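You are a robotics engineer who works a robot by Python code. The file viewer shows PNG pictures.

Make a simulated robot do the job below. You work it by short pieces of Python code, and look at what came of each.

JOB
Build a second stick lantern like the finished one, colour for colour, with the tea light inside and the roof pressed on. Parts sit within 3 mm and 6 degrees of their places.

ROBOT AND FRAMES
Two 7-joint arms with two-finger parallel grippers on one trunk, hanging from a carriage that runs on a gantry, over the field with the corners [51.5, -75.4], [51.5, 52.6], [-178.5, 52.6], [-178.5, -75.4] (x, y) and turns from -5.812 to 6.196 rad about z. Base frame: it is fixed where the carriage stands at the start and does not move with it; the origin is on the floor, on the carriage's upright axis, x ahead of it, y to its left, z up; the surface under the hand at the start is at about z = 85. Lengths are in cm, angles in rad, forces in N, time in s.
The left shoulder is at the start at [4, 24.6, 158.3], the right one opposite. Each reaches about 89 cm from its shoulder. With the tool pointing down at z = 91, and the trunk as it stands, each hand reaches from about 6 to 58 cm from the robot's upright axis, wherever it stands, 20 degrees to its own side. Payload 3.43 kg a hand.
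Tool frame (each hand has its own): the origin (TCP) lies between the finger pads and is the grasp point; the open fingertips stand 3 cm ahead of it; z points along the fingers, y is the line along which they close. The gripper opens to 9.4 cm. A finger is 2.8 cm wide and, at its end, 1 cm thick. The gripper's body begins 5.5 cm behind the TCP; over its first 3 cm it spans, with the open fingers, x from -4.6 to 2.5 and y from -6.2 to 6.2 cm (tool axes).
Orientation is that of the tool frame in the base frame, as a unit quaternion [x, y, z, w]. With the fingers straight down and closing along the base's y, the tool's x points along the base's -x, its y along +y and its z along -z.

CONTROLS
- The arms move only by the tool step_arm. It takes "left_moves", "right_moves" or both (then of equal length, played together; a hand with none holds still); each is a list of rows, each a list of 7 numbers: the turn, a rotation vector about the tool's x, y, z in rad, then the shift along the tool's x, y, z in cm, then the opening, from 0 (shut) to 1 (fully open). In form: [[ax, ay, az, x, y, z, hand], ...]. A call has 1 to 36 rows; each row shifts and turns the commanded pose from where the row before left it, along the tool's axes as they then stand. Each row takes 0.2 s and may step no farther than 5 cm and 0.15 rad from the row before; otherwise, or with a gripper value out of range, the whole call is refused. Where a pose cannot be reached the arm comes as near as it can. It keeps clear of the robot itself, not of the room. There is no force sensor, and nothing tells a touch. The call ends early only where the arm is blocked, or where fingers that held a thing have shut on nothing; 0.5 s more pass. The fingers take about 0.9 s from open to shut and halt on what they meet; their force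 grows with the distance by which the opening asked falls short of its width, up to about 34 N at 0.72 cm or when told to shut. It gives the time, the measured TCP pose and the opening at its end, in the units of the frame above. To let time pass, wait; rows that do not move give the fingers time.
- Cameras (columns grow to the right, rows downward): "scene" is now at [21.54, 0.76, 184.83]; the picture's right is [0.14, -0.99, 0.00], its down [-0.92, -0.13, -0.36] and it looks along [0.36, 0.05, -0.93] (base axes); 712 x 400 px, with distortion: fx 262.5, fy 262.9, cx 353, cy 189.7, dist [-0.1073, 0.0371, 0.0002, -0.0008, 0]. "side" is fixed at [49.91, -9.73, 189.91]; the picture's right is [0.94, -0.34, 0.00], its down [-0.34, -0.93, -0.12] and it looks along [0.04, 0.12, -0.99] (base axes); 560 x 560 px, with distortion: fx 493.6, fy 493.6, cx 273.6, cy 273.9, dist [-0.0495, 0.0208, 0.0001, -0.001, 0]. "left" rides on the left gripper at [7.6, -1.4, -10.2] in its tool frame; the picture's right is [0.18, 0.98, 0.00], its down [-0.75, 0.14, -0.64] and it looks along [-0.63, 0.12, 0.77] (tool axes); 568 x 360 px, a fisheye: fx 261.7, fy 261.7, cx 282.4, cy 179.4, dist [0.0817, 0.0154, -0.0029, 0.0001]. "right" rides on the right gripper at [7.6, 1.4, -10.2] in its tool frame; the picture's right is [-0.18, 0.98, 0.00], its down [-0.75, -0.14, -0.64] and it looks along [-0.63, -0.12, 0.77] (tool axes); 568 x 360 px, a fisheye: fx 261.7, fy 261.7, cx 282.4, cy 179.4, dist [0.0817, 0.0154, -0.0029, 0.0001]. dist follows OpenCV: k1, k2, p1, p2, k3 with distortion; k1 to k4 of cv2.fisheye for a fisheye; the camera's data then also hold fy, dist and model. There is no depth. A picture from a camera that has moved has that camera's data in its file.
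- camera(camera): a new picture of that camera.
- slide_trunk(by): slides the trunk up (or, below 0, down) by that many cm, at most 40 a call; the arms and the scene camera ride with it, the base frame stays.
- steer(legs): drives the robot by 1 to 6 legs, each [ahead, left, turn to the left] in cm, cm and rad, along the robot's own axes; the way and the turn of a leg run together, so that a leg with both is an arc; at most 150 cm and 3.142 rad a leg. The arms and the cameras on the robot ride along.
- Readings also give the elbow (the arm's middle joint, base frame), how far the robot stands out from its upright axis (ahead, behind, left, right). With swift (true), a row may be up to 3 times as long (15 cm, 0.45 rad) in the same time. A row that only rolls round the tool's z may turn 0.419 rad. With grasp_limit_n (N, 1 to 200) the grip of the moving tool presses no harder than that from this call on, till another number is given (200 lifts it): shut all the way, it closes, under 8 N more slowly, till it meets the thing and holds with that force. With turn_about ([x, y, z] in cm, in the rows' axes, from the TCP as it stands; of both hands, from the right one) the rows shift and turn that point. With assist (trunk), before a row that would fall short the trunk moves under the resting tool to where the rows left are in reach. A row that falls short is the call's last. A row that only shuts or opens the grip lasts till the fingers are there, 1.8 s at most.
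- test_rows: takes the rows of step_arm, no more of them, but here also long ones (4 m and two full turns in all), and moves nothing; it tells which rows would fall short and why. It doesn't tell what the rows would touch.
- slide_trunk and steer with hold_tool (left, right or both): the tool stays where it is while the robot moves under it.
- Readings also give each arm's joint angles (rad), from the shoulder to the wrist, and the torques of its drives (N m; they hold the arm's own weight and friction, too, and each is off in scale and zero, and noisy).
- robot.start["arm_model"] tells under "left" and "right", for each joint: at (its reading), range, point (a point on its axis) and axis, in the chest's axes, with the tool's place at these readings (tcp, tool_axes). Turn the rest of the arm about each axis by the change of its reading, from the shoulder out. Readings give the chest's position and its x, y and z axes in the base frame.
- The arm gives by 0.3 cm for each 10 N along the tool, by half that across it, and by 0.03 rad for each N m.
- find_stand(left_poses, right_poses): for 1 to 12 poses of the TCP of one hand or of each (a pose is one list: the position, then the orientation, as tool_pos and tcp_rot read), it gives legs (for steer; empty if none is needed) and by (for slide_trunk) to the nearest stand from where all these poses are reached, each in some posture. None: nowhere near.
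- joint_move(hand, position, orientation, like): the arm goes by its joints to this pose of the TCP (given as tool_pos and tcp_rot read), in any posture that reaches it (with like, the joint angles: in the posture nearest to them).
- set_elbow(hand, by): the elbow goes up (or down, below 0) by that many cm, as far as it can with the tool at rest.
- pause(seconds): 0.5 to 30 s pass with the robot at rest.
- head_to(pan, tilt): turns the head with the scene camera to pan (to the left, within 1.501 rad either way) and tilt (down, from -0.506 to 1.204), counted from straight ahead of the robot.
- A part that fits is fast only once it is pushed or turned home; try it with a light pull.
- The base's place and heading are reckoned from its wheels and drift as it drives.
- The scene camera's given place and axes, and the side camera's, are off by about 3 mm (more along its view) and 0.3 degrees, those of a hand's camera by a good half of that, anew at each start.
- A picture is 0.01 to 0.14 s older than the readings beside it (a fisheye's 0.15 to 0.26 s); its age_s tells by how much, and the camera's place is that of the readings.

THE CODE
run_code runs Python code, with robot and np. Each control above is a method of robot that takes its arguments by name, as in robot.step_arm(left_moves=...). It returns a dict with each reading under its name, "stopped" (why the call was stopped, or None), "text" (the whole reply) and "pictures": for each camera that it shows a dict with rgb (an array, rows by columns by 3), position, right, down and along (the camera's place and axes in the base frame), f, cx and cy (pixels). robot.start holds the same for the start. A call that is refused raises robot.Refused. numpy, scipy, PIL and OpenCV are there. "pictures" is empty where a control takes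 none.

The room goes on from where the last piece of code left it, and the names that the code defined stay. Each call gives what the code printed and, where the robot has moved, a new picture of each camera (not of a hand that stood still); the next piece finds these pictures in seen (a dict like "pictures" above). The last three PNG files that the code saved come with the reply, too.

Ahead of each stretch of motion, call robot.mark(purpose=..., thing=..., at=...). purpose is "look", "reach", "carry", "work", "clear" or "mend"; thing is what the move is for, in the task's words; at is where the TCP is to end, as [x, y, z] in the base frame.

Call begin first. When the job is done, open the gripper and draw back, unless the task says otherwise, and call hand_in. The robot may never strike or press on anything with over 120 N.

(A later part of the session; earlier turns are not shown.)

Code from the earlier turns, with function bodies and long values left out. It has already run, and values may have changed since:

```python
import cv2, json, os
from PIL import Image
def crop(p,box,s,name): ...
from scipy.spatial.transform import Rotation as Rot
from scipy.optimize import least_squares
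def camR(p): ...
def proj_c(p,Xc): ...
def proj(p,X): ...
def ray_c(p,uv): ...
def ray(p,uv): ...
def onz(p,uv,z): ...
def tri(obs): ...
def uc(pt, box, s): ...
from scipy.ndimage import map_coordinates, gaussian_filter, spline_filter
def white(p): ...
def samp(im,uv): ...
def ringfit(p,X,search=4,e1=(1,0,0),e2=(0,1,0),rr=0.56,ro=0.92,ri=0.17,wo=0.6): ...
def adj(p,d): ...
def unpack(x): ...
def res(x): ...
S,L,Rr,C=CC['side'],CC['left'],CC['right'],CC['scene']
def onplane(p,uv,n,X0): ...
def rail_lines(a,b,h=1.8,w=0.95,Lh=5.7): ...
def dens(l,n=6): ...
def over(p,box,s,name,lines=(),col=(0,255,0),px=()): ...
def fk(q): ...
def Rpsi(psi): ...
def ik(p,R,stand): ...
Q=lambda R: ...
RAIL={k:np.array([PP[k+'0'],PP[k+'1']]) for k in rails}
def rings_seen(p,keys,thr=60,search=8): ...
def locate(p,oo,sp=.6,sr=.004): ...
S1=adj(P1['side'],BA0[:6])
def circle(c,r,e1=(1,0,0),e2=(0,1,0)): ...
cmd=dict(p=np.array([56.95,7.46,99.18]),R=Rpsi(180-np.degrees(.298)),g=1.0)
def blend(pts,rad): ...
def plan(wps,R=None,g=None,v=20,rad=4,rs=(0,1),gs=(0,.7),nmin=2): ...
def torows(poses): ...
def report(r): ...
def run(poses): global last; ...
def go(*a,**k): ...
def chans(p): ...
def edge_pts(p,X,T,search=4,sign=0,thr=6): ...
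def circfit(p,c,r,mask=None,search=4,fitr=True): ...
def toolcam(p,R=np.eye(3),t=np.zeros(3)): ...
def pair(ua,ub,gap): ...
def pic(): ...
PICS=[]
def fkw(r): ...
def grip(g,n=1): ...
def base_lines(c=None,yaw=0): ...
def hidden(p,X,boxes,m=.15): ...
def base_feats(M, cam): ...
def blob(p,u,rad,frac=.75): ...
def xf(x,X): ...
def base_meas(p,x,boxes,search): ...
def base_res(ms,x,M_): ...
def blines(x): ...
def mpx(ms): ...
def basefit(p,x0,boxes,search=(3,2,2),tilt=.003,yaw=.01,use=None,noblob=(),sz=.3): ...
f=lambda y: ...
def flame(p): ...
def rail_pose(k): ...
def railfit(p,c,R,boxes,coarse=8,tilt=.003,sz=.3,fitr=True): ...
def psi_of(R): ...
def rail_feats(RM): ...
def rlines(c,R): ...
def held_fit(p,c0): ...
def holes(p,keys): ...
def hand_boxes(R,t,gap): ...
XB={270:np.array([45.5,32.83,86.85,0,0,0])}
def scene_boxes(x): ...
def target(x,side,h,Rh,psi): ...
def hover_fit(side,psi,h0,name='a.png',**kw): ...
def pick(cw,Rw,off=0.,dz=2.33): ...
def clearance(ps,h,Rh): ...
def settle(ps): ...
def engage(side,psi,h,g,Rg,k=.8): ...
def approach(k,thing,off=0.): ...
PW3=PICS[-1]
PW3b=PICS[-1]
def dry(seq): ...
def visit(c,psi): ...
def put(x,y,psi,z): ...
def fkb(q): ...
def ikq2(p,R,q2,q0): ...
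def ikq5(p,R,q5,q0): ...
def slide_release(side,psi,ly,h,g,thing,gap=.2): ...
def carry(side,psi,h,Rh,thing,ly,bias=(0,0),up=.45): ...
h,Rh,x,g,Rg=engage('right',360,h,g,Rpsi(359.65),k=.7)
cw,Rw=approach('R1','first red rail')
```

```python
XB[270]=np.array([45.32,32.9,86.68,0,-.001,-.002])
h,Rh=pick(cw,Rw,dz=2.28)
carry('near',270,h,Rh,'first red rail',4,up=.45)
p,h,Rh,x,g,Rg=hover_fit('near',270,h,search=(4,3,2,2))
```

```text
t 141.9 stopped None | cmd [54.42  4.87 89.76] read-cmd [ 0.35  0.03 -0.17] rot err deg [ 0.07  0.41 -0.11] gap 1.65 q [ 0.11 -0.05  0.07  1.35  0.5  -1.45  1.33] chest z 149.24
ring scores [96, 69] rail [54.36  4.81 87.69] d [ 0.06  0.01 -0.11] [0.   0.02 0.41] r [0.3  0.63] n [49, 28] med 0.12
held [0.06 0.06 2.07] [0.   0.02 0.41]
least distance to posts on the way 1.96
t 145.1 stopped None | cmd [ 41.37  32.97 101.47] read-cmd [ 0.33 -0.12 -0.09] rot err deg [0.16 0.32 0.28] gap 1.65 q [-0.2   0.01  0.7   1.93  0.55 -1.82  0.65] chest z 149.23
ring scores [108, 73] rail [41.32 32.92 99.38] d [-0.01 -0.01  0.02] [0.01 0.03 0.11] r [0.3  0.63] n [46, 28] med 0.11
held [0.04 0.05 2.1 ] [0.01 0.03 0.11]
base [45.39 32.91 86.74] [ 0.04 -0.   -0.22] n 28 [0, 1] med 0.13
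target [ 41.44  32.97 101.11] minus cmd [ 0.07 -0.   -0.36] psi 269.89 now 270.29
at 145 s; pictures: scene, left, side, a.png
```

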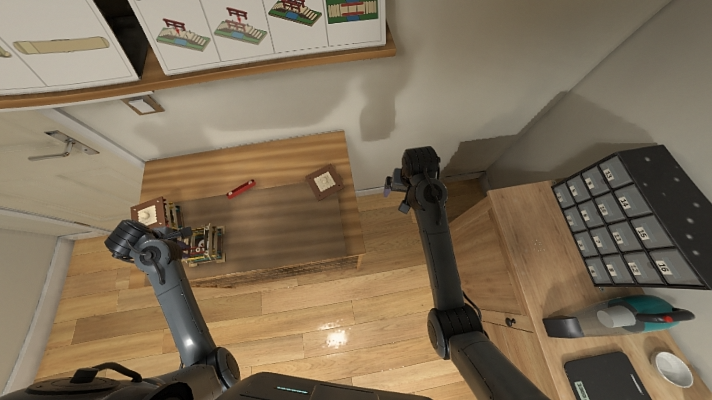

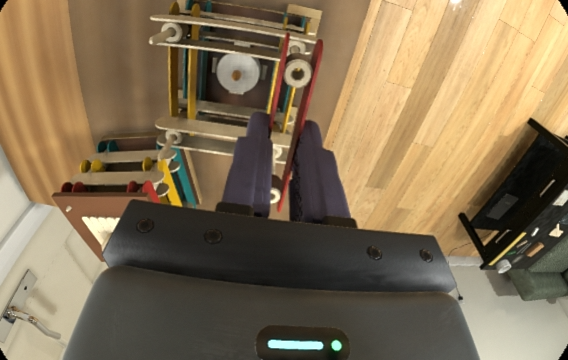

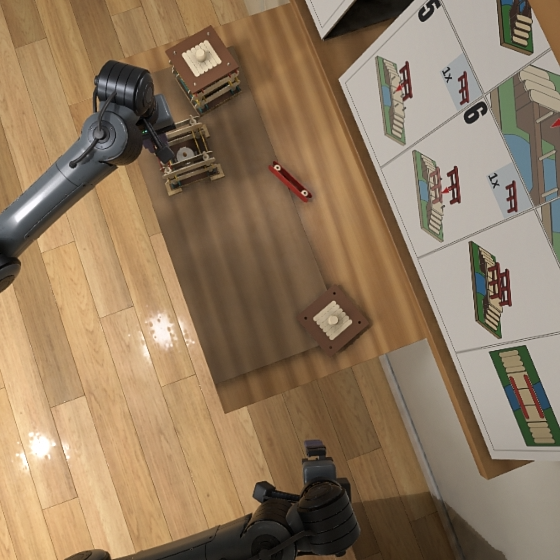

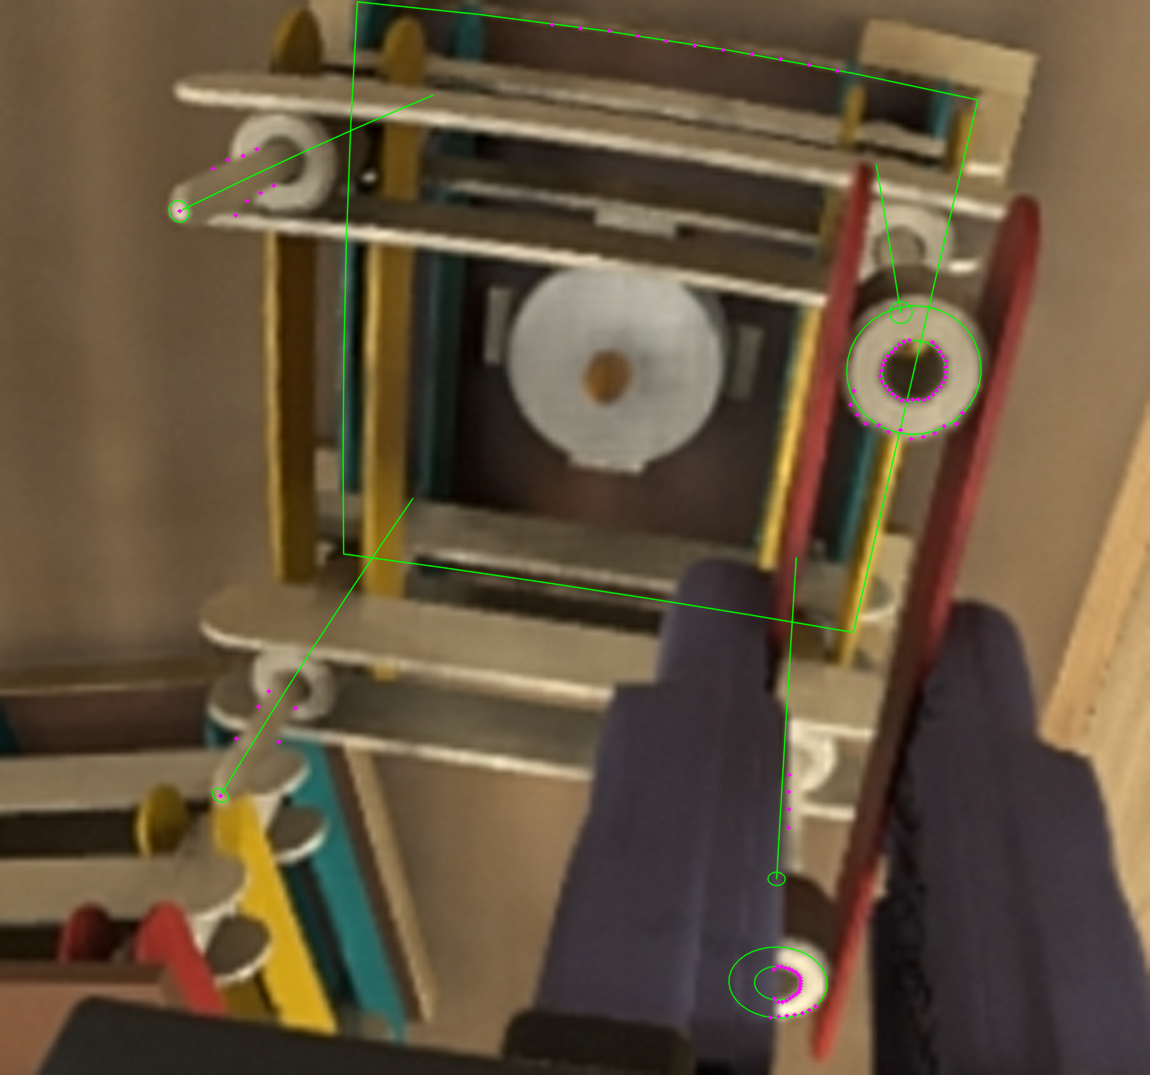

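```python
XB[270]=x.copy()
h,Rh,x,g,Rg=engage('near',270,h,g,Rpsi(270.0),k=.6)
slide_release('near',270,4,h,g,'first red rail')
# the tilted rail, from pictures already taken
def red(p):
    im=p['rgb'].astype(float); q=dict(p); q['_c']=[spline_filter(gaussian_filter(255*(im[...,0]-im[...,1])/(im[...,0]+im[...,1]+10),.5),3)]; return q
from scipy.spatial import ConvexHull
t_=np.linspace(-np.pi/2,np.pi/2,14); r_=.95
prof=np.r_[np.c_[4.75+r_*np.cos(t_),.83+r_*np.sin(t_)],np.c_[np.linspace(4.4,-4.4,23),np.full(23,1.78)],np.c_[-4.75-r_*np.cos(t_),.83-r_*np.sin(t_)],np.c_[np.linspace(-4.4,4.4,23),np.full(23,-.12)]]
def long_edges(p,c,R):
    cam=(p['position']-c)@R; cs=np.array([[y,z] for y in(-.85,.85) for z in(-.12,1.78)]); v=cs-cam[1:]; m=v.mean(0)
    a=np.arctan2(m[0]*v[:,1]-m[1]*v[:,0],v@m)
    return np.array([[x_,*cs[i]] for i in(a.argmin(),a.argmax()) for x_ in np.linspace(-4.5,4.5,19)])
def tiltfit(p,c,R,boxes=(),roll=.1,pitch=.03):
    x=np.zeros(6); W=lambda x,X:(X@Rot.from_rotvec(x[3:6]).as_matrix().T+x[:3])@R.T+c; Cn=np.array([[4.,0,0],[-4,0,0]]); pr=red(p)
    for it,sr in enumerate((0,5,3,3)):
        Rw=R@Rot.from_rotvec(x[3:]).as_matrix(); cw=W(x,np.zeros((1,3)))[0]
        U=np.array([ringfit(p,q,7 if it==0 else 2,Rw[:,0],Rw[:,1],rr=.48,ro=.85,wo=.3)[0] for q in W(x,Cn)])
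        X=long_edges(p,cw,Rw)
        e,n,ok=edge_pts(pr,W(x,X),np.tile(Rw[:,0],(len(X),1)),max(sr,1),thr=5); ok&=~hidden(p,W(x,X),boxes)&(sr>0)
        s=least_squares(lambda y:np.r_[np.tile((proj(p,W(y,Cn))-U).ravel()/.4,4),((proj(p,W(y,X))-e)*n).sum(1)[ok]/.7,y[3]/roll,y[4]/pitch,y[:3]/1.],x,loss='soft_l1',x_scale='jac'); x=s.x
    Rw=R@Rot.from_rotvec(x[3:]).as_matrix(); cw=W(x,np.zeros((1,3)))[0]
    print('c',cw,'d',x[:3],np.degrees(x[3:]),'z axis',np.round(Rw[:,2],3),'med',round(np.median(abs(s.fun)),2),ok.sum())
    return cw,Rw,list(e[ok])+list(U)
e_=RAIL['R2'][1]-RAIL['R2'][0]; e_/=np.linalg.norm(e_); z_=Rot.from_euler('y',18,degrees=True).apply([0,0,-1.]); z_-=e_*(z_@e_); z_/=np.linalg.norm(z_)
R2R=np.c_[e_,np.cross(z_,e_),z_]; c2=RAIL['R2'].mean(0); print(R2R,c2)
fits=[tiltfit(pp,c2+o,R2R) for pp,o in((PW3,[-.05,.4,-.3]),(PW3b,[-.07,.35,-.1]),(Rr,[0,0,0]),(S1,[0,0,0]))]
over(PW3,(80,0,240,180),6,'a.png',rlines(*fits[0][:2]),px=fits[0][2])
over(Rr,(435,85,520,145),12,'c.png',rlines(*fits[2][:2]),px=fits[2][2])
```

```text
t 146.3 stopped None | cmd [ 41.41  32.97 100.31] read-cmd [ 0.34 -0.01 -0.01] rot err deg [0.08 0.24 0.  ] gap 1.66 q [-0.19 -0.01  0.72  1.9   0.55 -1.79  0.62] chest z 149.24
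ring scores [119, 76] rail [41.36 32.92 98.22] d [-0.  0.  0.] [0.01 0.04 0.08] r [0.3  0.64] n [49, 28] med 0.12
held [0.04 0.05 2.1 ] [0.01 0.04 0.08]
base [45.37 32.96 86.78] [ 0.2   0.   -0.04] n 26 [0, 1] med 0.18
target [ 41.43  32.97 101.15] minus cmd [0.02 0.   0.84] psi 270.04 now 270.0
shift in hand [-0.  0.  0.]
t 147.1 stopped None | cmd [41.42 32.97 98.47] read-cmd [ 0.39 -0.07 -0.02] rot err deg [0.08 0.41 0.  ] gap 1.65 q [-0.17 -0.03  0.73  1.85  0.55 -1.74  0.6 ] chest z 149.24
t 148.0 stopped None | cmd [41.42 32.97 98.47] read-cmd [ 0.42 -0.03 -0.05] rot err deg [0.08 0.41 0.  ] gap 2.74 q [-0.17 -0.03  0.73  1.85  0.55 -1.74  0.6 ] chest z 149.23
ring scores [75, 80] rail [41.16 32.74 96.12] d [0.18 0.21 0.05] [0.01 0.05 0.22] r [0.34 0.64] n [45, 35] med 0.18
held [0.23 0.26 2.35] [0.01 0.05 0.22]
slid after release 0.25 ring top z 96.12
[[ 0.47 -0.83 -0.31]
 [-0.87 -0.5   0.  ]
 [-0.16  0.27 -0.95]] [65.14 20.05 87.17]
c [65.1  20.5  86.93] d [-0.04 -0.02 -0.06] [1.23 1.72 1.8 ] z axis [-0.28 -0.01 -0.96] med 0.74 37
c [65.18 20.43 87.19] d [ 0.01 -0.08 -0.14] [-0.04  1.77  2.27] z axis [-0.3  -0.02 -0.95] med 0.8 36
c [65.46 20.42 86.86] d [-0.12 -0.53  0.2 ] [-10.18  -1.7   -3.3 ] z axis [-0.46 -0.06 -0.88] med 0.45 38
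c [65.09 20.15 86.73] d [-0.03 -0.13  0.44] [12.18 -0.12 -0.33] z axis [-0.13  0.11 -0.98] med 0.59 37
at 148 s; pictures: scene, left, side, b.png, a.png, c.png
```

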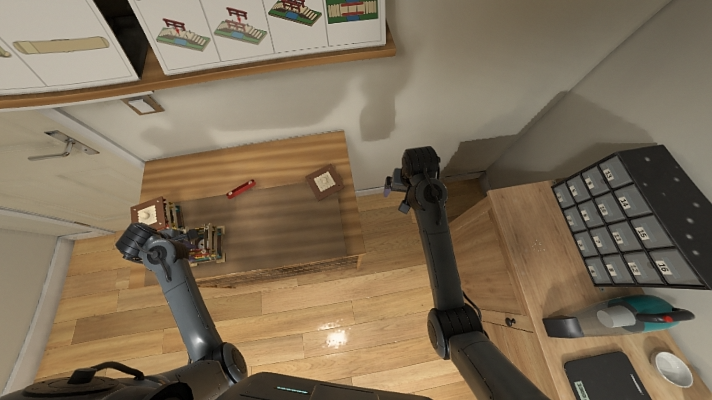

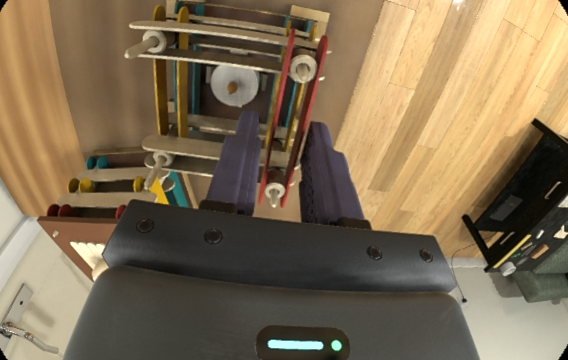

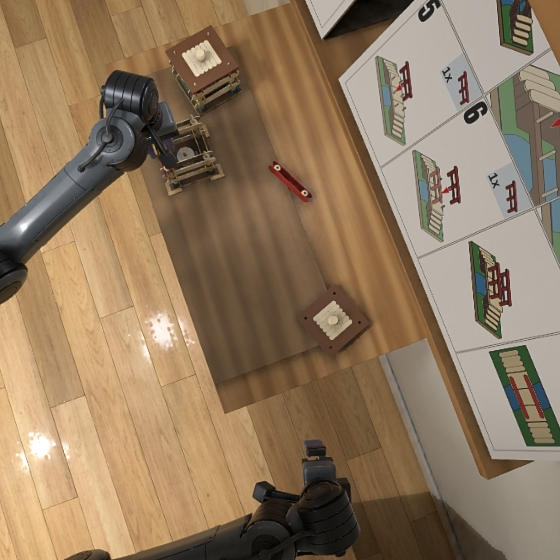

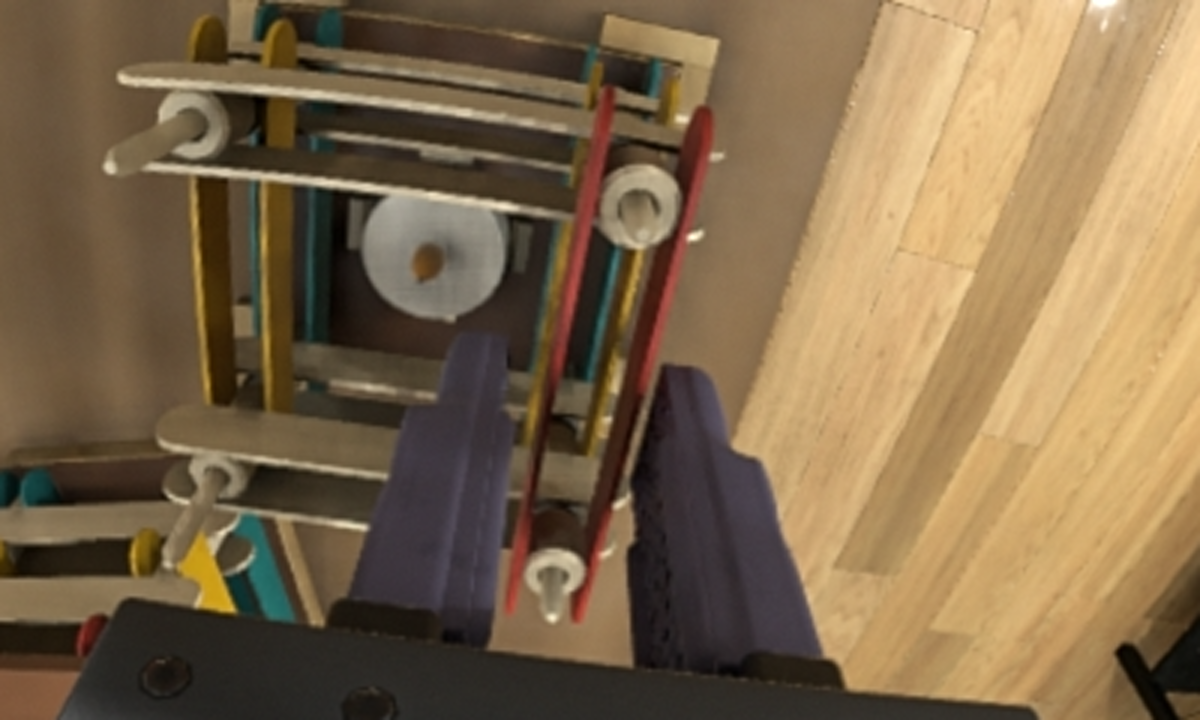

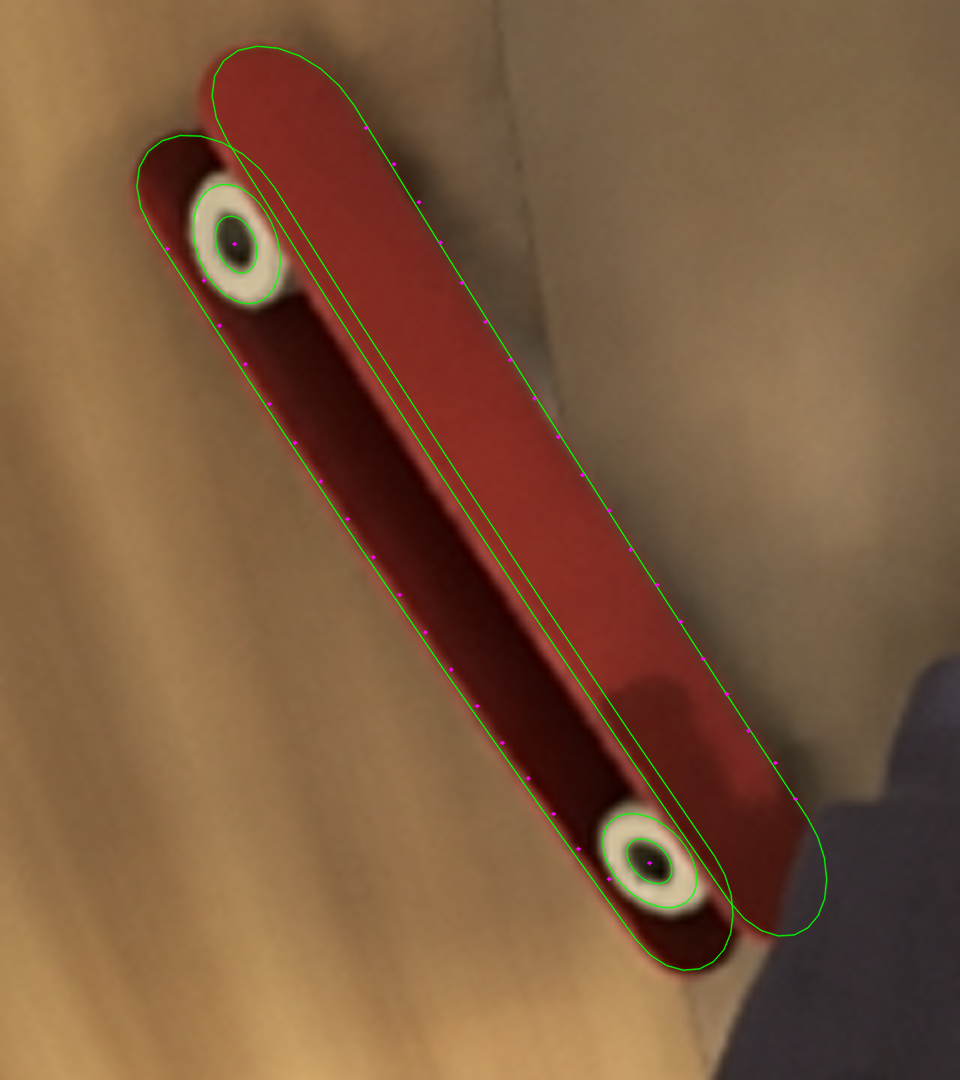

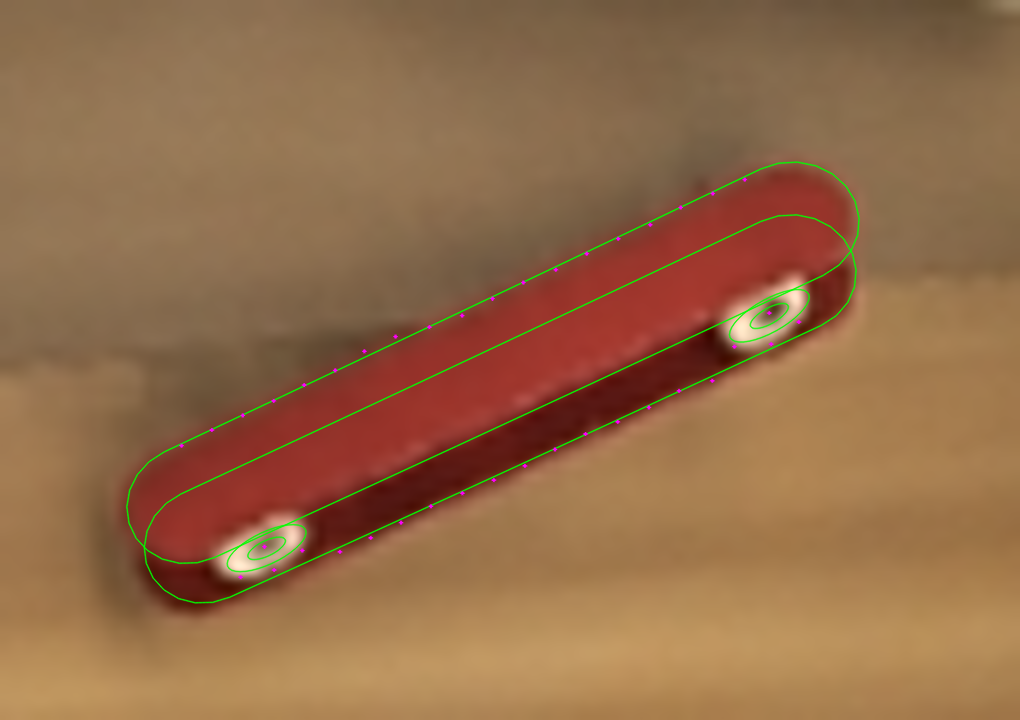

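```python
p=PICS[-1]; xx,ms=basefit(p,XB[270],hand_boxes(cmd['R'],cmd['p'],2.7)+scene_boxes(XB[270]),noblob=(4,5,6,7),search=(5,3,2,2))
over(p,(115,0,345,215),5,'a.png',blines(xx),px=mpx(ms))
a=cmd['p'].copy()
go([(a[0],a[1],102.3),(a[0]+3,a[1]-1.5,102.3)],g=.38,rad=2,gs=(.3,1))
before=np.array(last['robot x, y, heading']); cb=np.array(last['chest position'])
robot.mark(purpose="reach",thing="second red rail",at=[65.5,20.4,89.2])
r=robot.steer(legs=[[9,0,0]]); after=np.array(r['robot x, y, heading']); print(before,after,np.array(r['chest position'])-cb,r['right_tool_pos'])
cmd['p']=cmd['p']+np.r_[9*np.cos(.299),-9*np.sin(.299),0]; report(r); last=r
```

```text
base [45.24 32.84 86.75] [ 0.12 -0.    0.08] n 26 [0, 1, 2, 3] med 0.19
t 149.0 stopped None | cmd [ 44.42  31.47 102.3 ] read-cmd [ 0.43 -0.31  0.04] rot err deg [0.08 0.4  0.08] gap 3.54 q [-0.16  0.07  0.62  1.9   0.55 -1.85  0.73] chest z 149.24
[ 3.34 -9.44 -0.3 ] [ 12.32 -12.26  -0.3 ] [ 8.75 -2.57  0.11] [57.17, -37.55, 103.45]
t 150.4 stopped None | cmd [ 53.02  28.82 102.3 ] read-cmd [ 0.63 -0.35 -0.04] rot err deg [0.16 0.32 0.  ] gap 3.54 q [-0.16  0.07  0.62  1.9   0.55 -1.85  0.73] chest z 149.35
at 150 s; pictures: scene, right, left, side, a.png
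```

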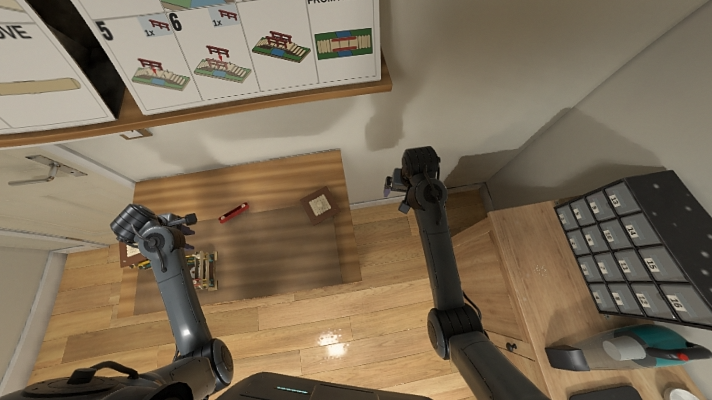

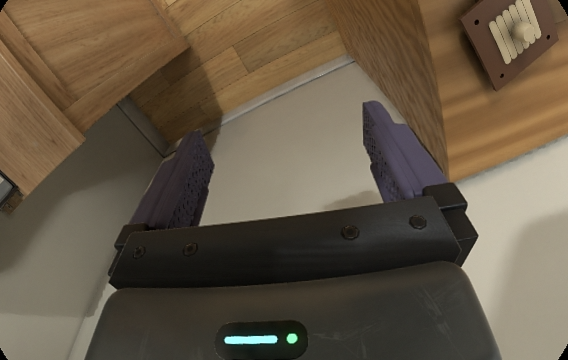

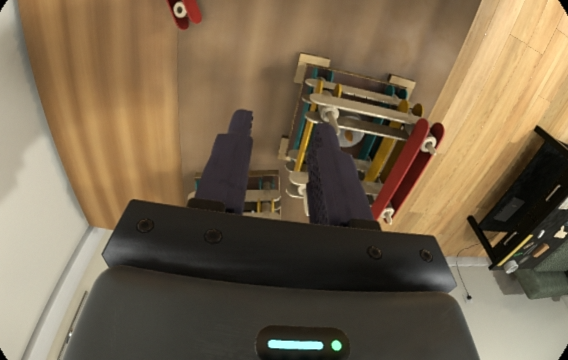

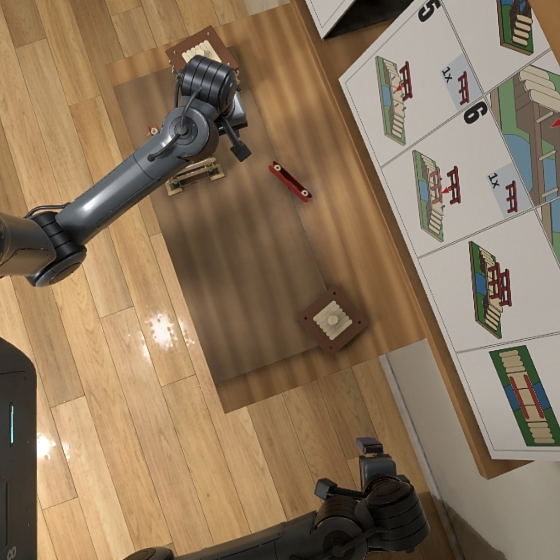

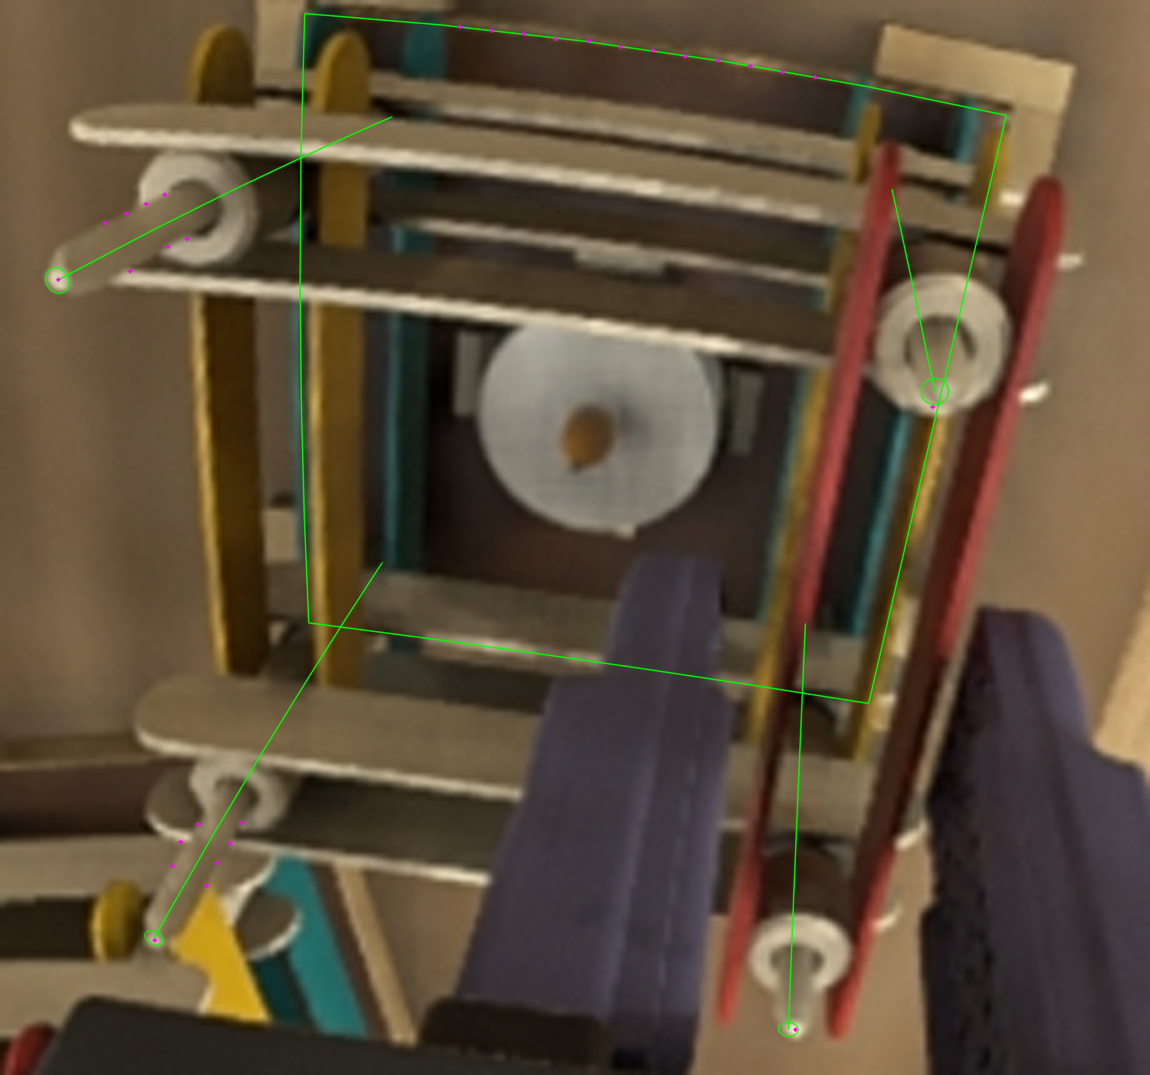

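```python
p=pic(); x0=np.array([45.05,33.1,86.7,0,-.003,0])
xx,ms=basefit(p,x0,hand_boxes(cmd['R'],cmd['p'],3.55)+scene_boxes(x0),noblob=range(8),search=(4,3,2,2),sz=.1)
over(p,(260,30,480,230),5,'b.png',blines(xx),px=mpx(ms))
sh=np.array([.48,-.33,0]); print('by picture',np.array([45.48,32.74])-xx[:2]); cmd['p']=cmd['p']+sh
XB[270]=np.array([45.48,32.74,86.8,0,-.004,-.002])
c2=np.array([65.14,20.46,87.15]); R2R=Rot.from_matrix([fits[0][1],fits[1][1]]).mean().as_matrix()
pre=c2-4.8*R2R[:,2]
ps=settle(plan([c2-11*R2R[:,2],pre],R=R2R,rad=4,rs=(0,.85)))
t=robot.test_rows(left_moves=torows(ps+[(c2-2.2*R2R[:,2],R2R,.38)]))['text']; assert 'every row' in t,t
run(ps)
p=pic(); cw,Rw,e=railfit(p,c2,R2R,hand_boxes(cmd['R'],cmd['p'],3.55),coarse=12)
cw2,Rw2,e2=tiltfit(p,cw,Rw,hand_boxes(cmd['R'],cmd['p'],3.55))
over(p,(200,10,380,225),5,'a.png',rlines(cw,Rw),px=e)
```

```text
base [45.18 33.18 86.7 ] [-0.01  0.01  0.08] n 33 [] med 0.19
by picture [ 0.3  -0.44]
t 152.7 stopped None | cmd [66.52 20.55 91.75] read-cmd [ 0.06  0.07 -0.21] rot err deg [-0.01  0.43 -0.1 ] gap 3.54 q [ 0.36  0.21  0.31  0.96  0.62 -1.69  1.35] chest z 149.35
ring scores [104, 154] rail [64.86 20.28 87.48] d [-0.01  0.41 -0.23] [-0.   -0.01 -1.56] r [0.28 0.63] n [49, 49] med 0.1
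c [64.79 20.38 87.31] d [-0.09 -0.03  0.18] [-0.53 -0.87  0.35] z axis [-0.3  -0.01 -0.95] med 0.64 33
at 153 s; pictures: scene, left, side, b.png, a.png
```

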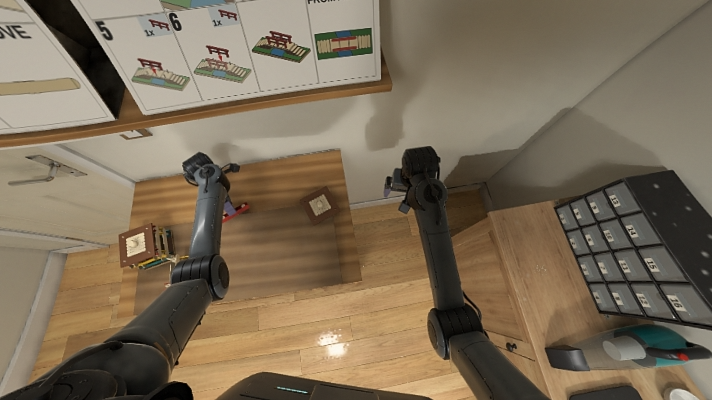

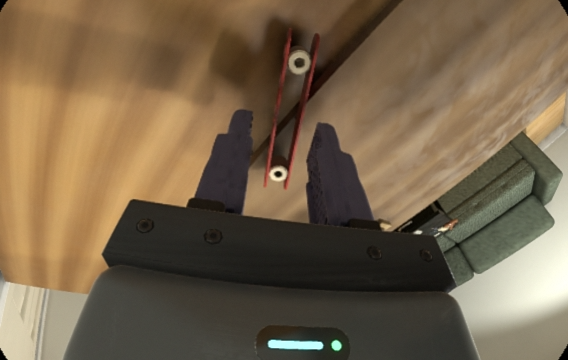

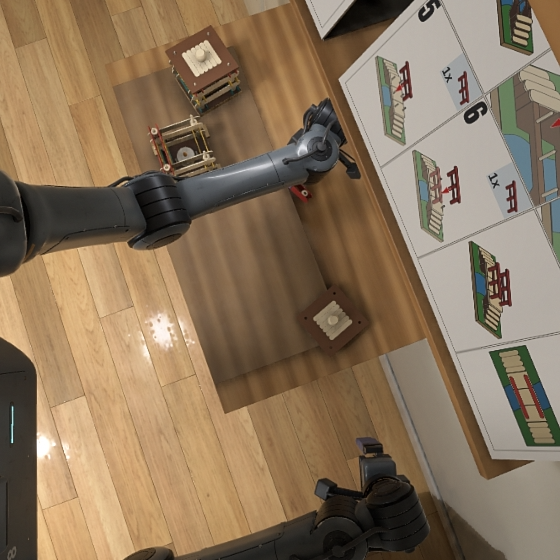

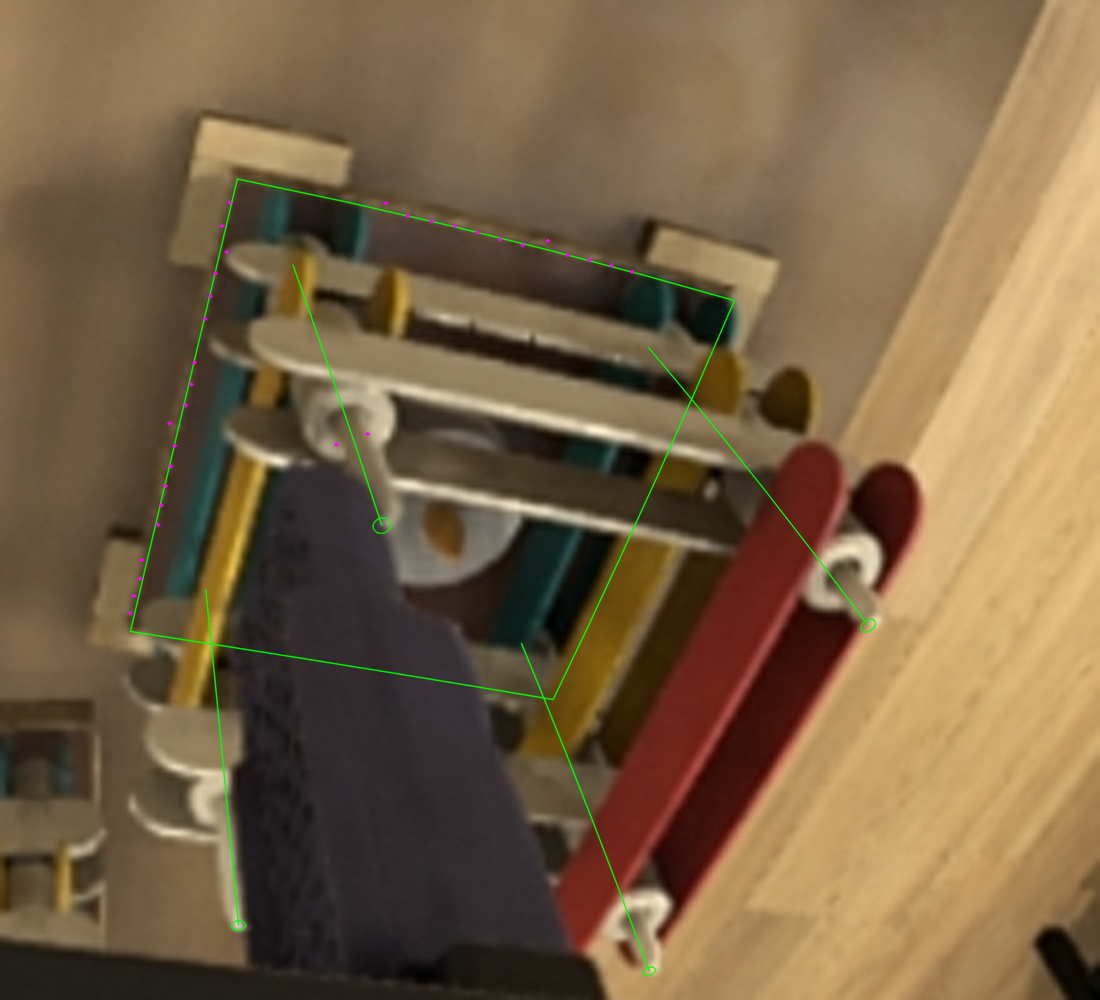

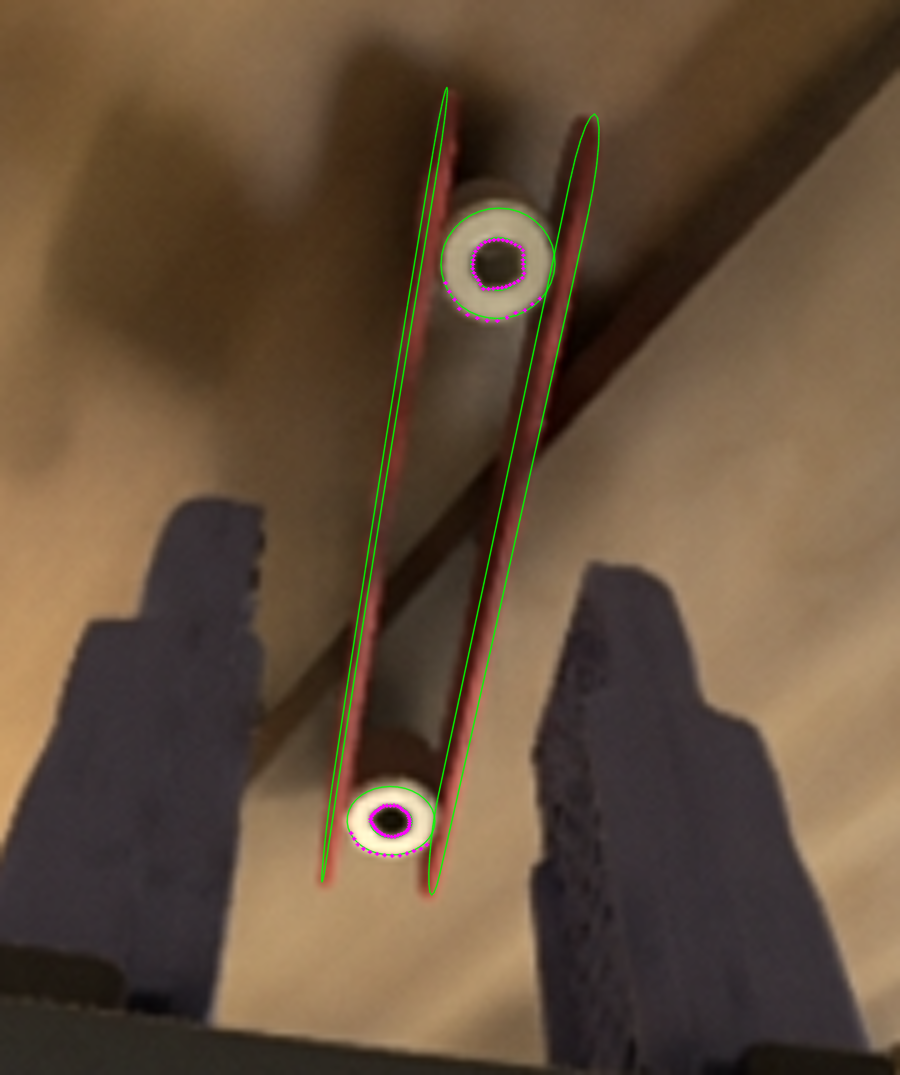

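```python
def plane_n(pp,c,R):
    n=np.cross(c+4*R[:,0]-pp['position'],c-4*R[:,0]-pp['position']); return n/np.linalg.norm(n)
N=[plane_n(p,cw,Rw)]*2
for pp,f in zip((PW3,PW3b),fits[:2]):
    a_,b_,_=railfit(pp,f[0],f[1],[],coarse=3); N.append(plane_n(pp,a_,b_))
d=np.linalg.svd(np.array(N))[2][-1]; d*=np.sign(d[0]); print('direction',np.round(d,4),'pitch',np.degrees(np.arcsin(-d[2])),'now',np.degrees(np.arcsin(-Rw[2,0])))
z_=Rw[:,2]-d*(Rw[:,2]@d); z_/=np.linalg.norm(z_); Rn=np.c_[d,np.cross(z_,d),z_]; print(np.round(z_,3))
cw,Rw,e=railfit(p,cw,Rn,hand_boxes(cmd['R'],cmd['p'],3.55),coarse=3)
print(np.degrees(Rot.from_matrix(cmd['R'].T@Rw).as_rotvec()),(cw-cmd['p'])@cmd['R'])
assert np.linalg.norm(Rot.from_matrix(cmd['R'].T@Rw).as_rotvec())<.07
g=cw-2.2*Rw[:,2]-.05*Rw[:,1]
ps=plan([g-1.3*Rw[:,2],g],R=Rw,v=5,nmin=3,rad=.6,rs=(0,.6)); ps=settle(ps)+[(ps[-1][0],ps[-1][1],0.0)]
r=run(ps)
p=pic(); h,Rh,e=held_fit(p,[0,.05,2.2]); over(p,(200,10,380,225),5,'a.png',rlines(cmd['p']+cmd['R']@h,cmd['R']@Rh),px=e)
```

```text
ring scores [128, 142] rail [65.05 20.45 87.02] d [ 0.01  0.09 -0.07] [-0.02  0.02  0.13] r [0.28 0.7 ] n [49, 49] med 0.11
ring scores [121, 141] rail [65.09 20.36 87.28] d [ 0.01  0.13 -0.06] [-0.03  0.    0.19] r [0.29 0.69] n [49, 49] med 0.1
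direction [ 0.46 -0.87 -0.15] pitch 8.409859213981592 now 7.209079889923683
[-0.3   0.   -0.95]
ring scores [103, 152] rail [64.77 20.33 87.33] d [-0.06  0.02  0.17] [-0.    0.02 -0.  ] r [0.29 0.64] n [49, 49] med 0.1
[-0.02 -1.27 -1.43] [-0.07  0.43  4.74]
t 155.5 stopped None | cmd [65.46 20.35 89.42] read-cmd [ 0.14  0.07 -0.12] rot err deg [ 0.12  0.41 -0.03] gap 1.64 q [ 0.36  0.19  0.33  0.9   0.62 -1.62  1.37] chest z 149.35
ring scores [106, 72] rail [64.84 20.23 87.4 ] d [ 0.11  0.01 -0.09] [-0.01 -0.01  0.56] r [0.3  0.63] n [49, 26] med 0.2
held [0.11 0.06 2.11] [-0.01 -0.01  0.56]
at 156 s; pictures: scene, left, side, a.png
```

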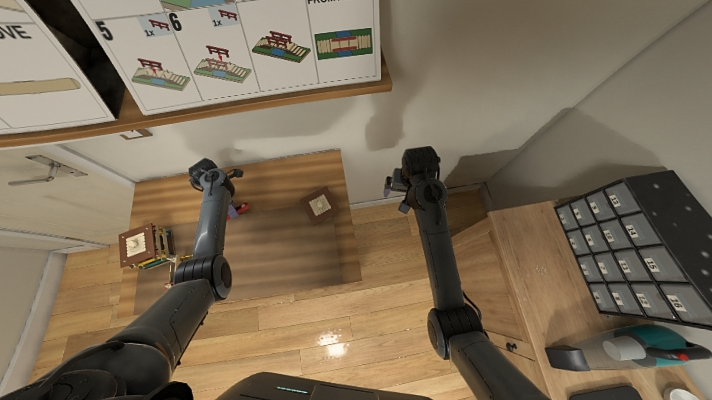

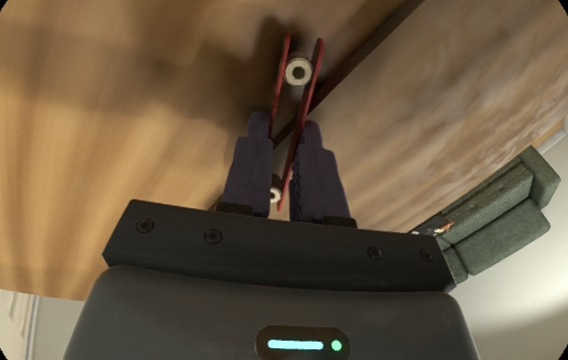

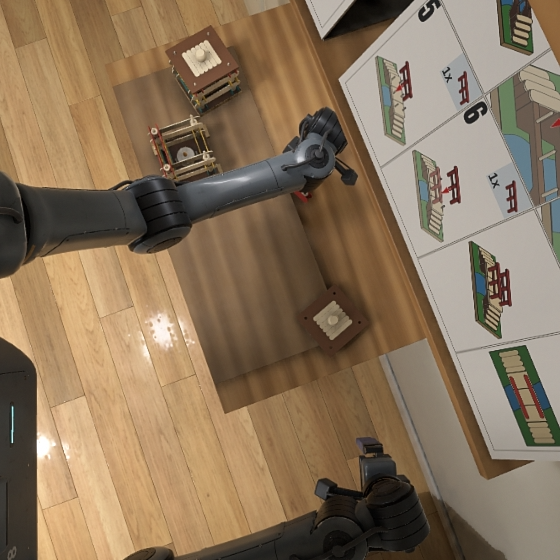

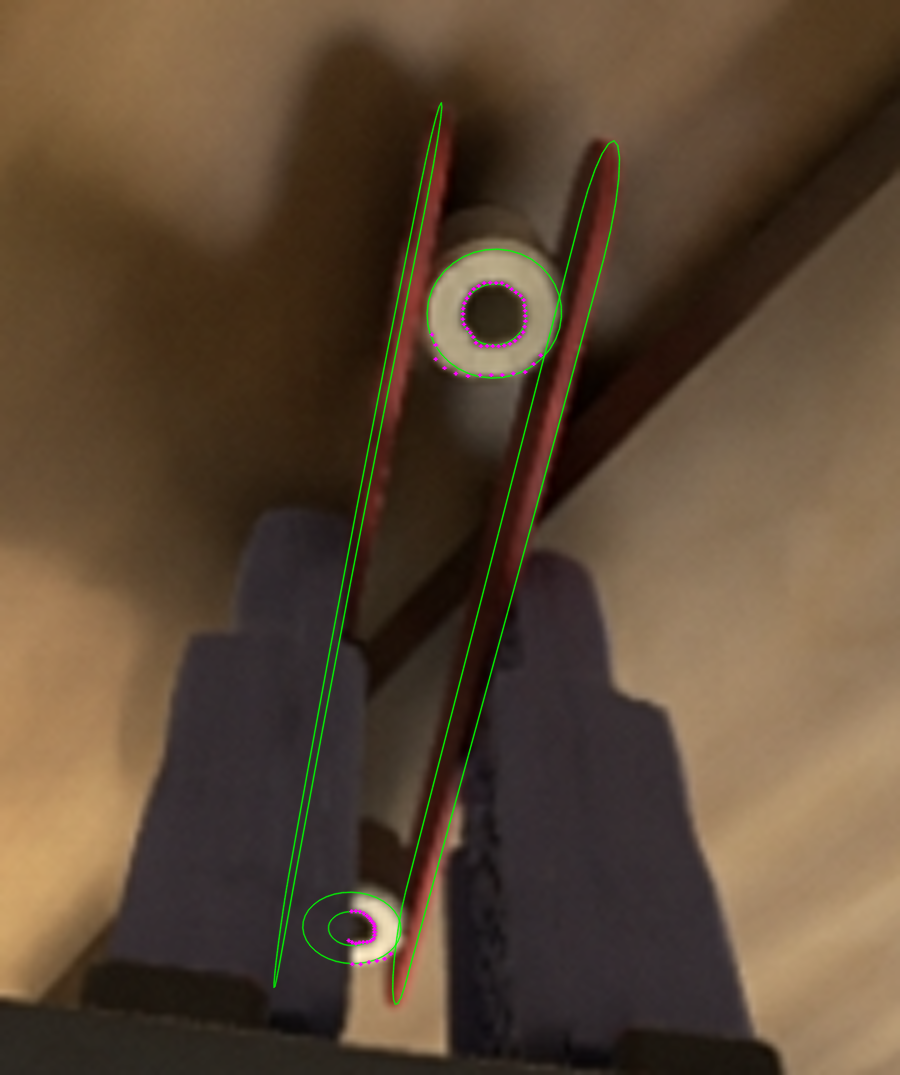

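```python
XB[270]=np.array([45.55,32.72,86.8,0,-.002,-.003])
carry('far',270,h,np.eye(3),'second red rail',4,up=.55)
p,h,Rh,x,g,Rg=hover_fit('far',270,h,search=(4,3,2,2))
```

```text
least distance to posts on the way 2.28
t 158.3 stopped None | cmd [ 49.59  32.82 101.74] read-cmd [-0.09  0.11 -0.02] rot err deg [ 0.08  0.24 -0.07] gap 1.64 q [-0.2   0.04  0.75  1.9   0.64 -1.84  0.51] chest z 149.35
ring scores [130, 65] rail [49.54 32.68 99.65] d [ 0.02 -0.01 -0.02] [-0.02  0.01  0.3 ] r [0.31 0.63] n [49, 26] med 0.18
held [0.14 0.05 2.09] [-0.02  0.01  0.3 ]
base [45.75 32.8  87.08] [0.5  0.01 0.59] n 20 [2, 3] med 0.18
target [ 49.8   32.89 101.44] minus cmd [ 0.21  0.07 -0.3 ] psi 270.9 now 269.83
at 158 s; pictures: scene, left, side, a.png
```

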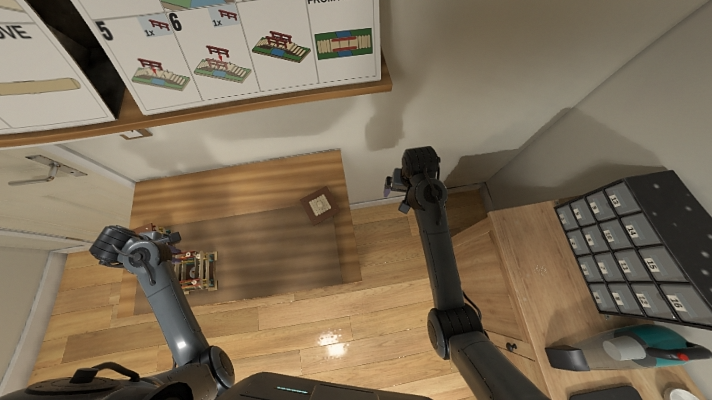

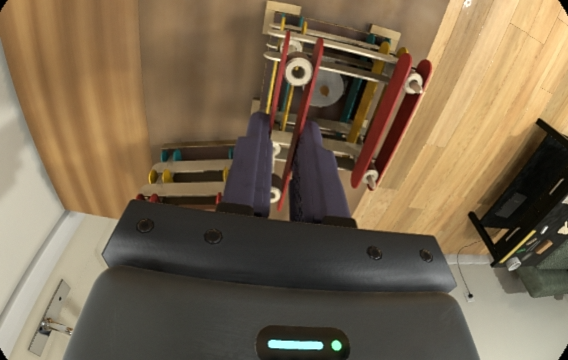

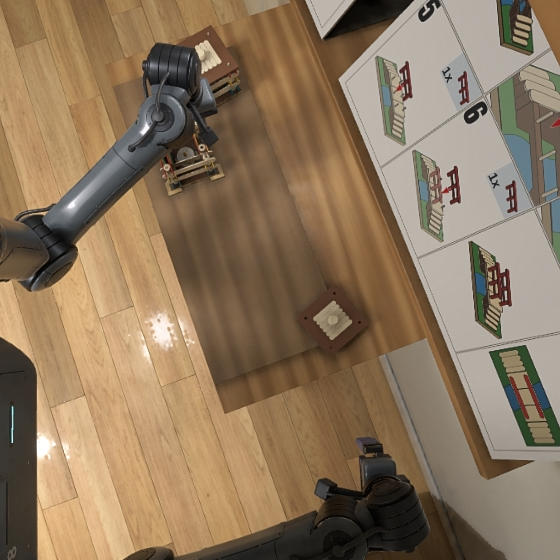

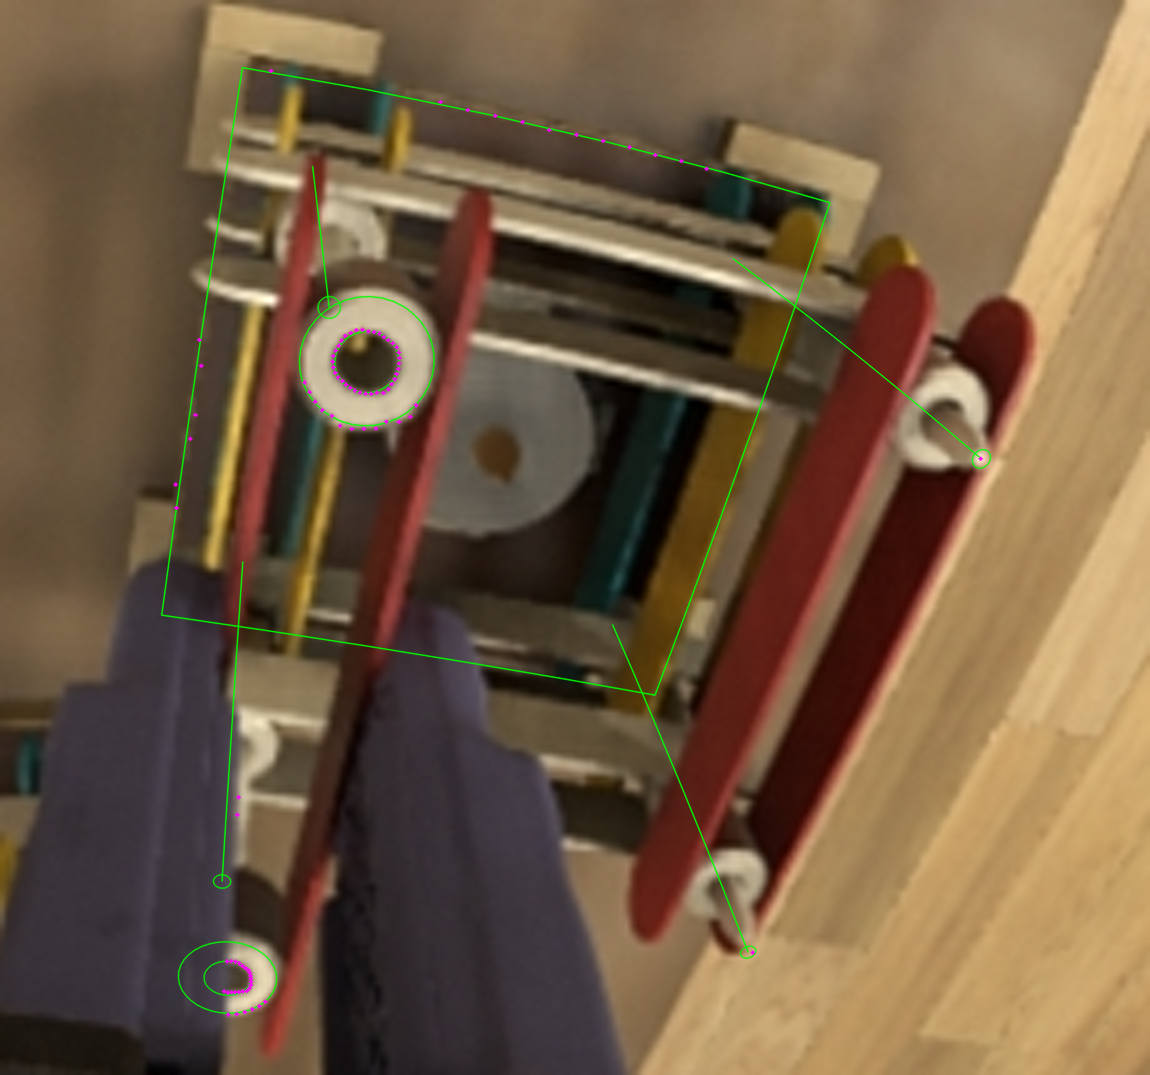

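```python
def tiles(p,centres,name,r=20,s=14,lines=()):
    T=[];B=[]
    for c in centres:
        b=(int(c[0])-r,int(c[1])-r,int(c[0])+r,int(c[1])+r); over(p,b,s,'_t.jpg.bmp',lines); T.append(np.array(Image.open('_t.jpg.bmp'))); B.append(b[:2])
    while len(T)%2: T.append(np.zeros_like(T[0]))
    Image.fromarray(np.vstack([np.hstack(T[i:i+2]) for i in range(0,len(T),2)])).save(name); return B
B=tiles(p,[(292,52),(416,86),(274,160),(372,181)],'a.png'); print(B)
```

```text
[(272, 32), (396, 66), (254, 140), (352, 161)]
at 158 s; pictures: a.png
```

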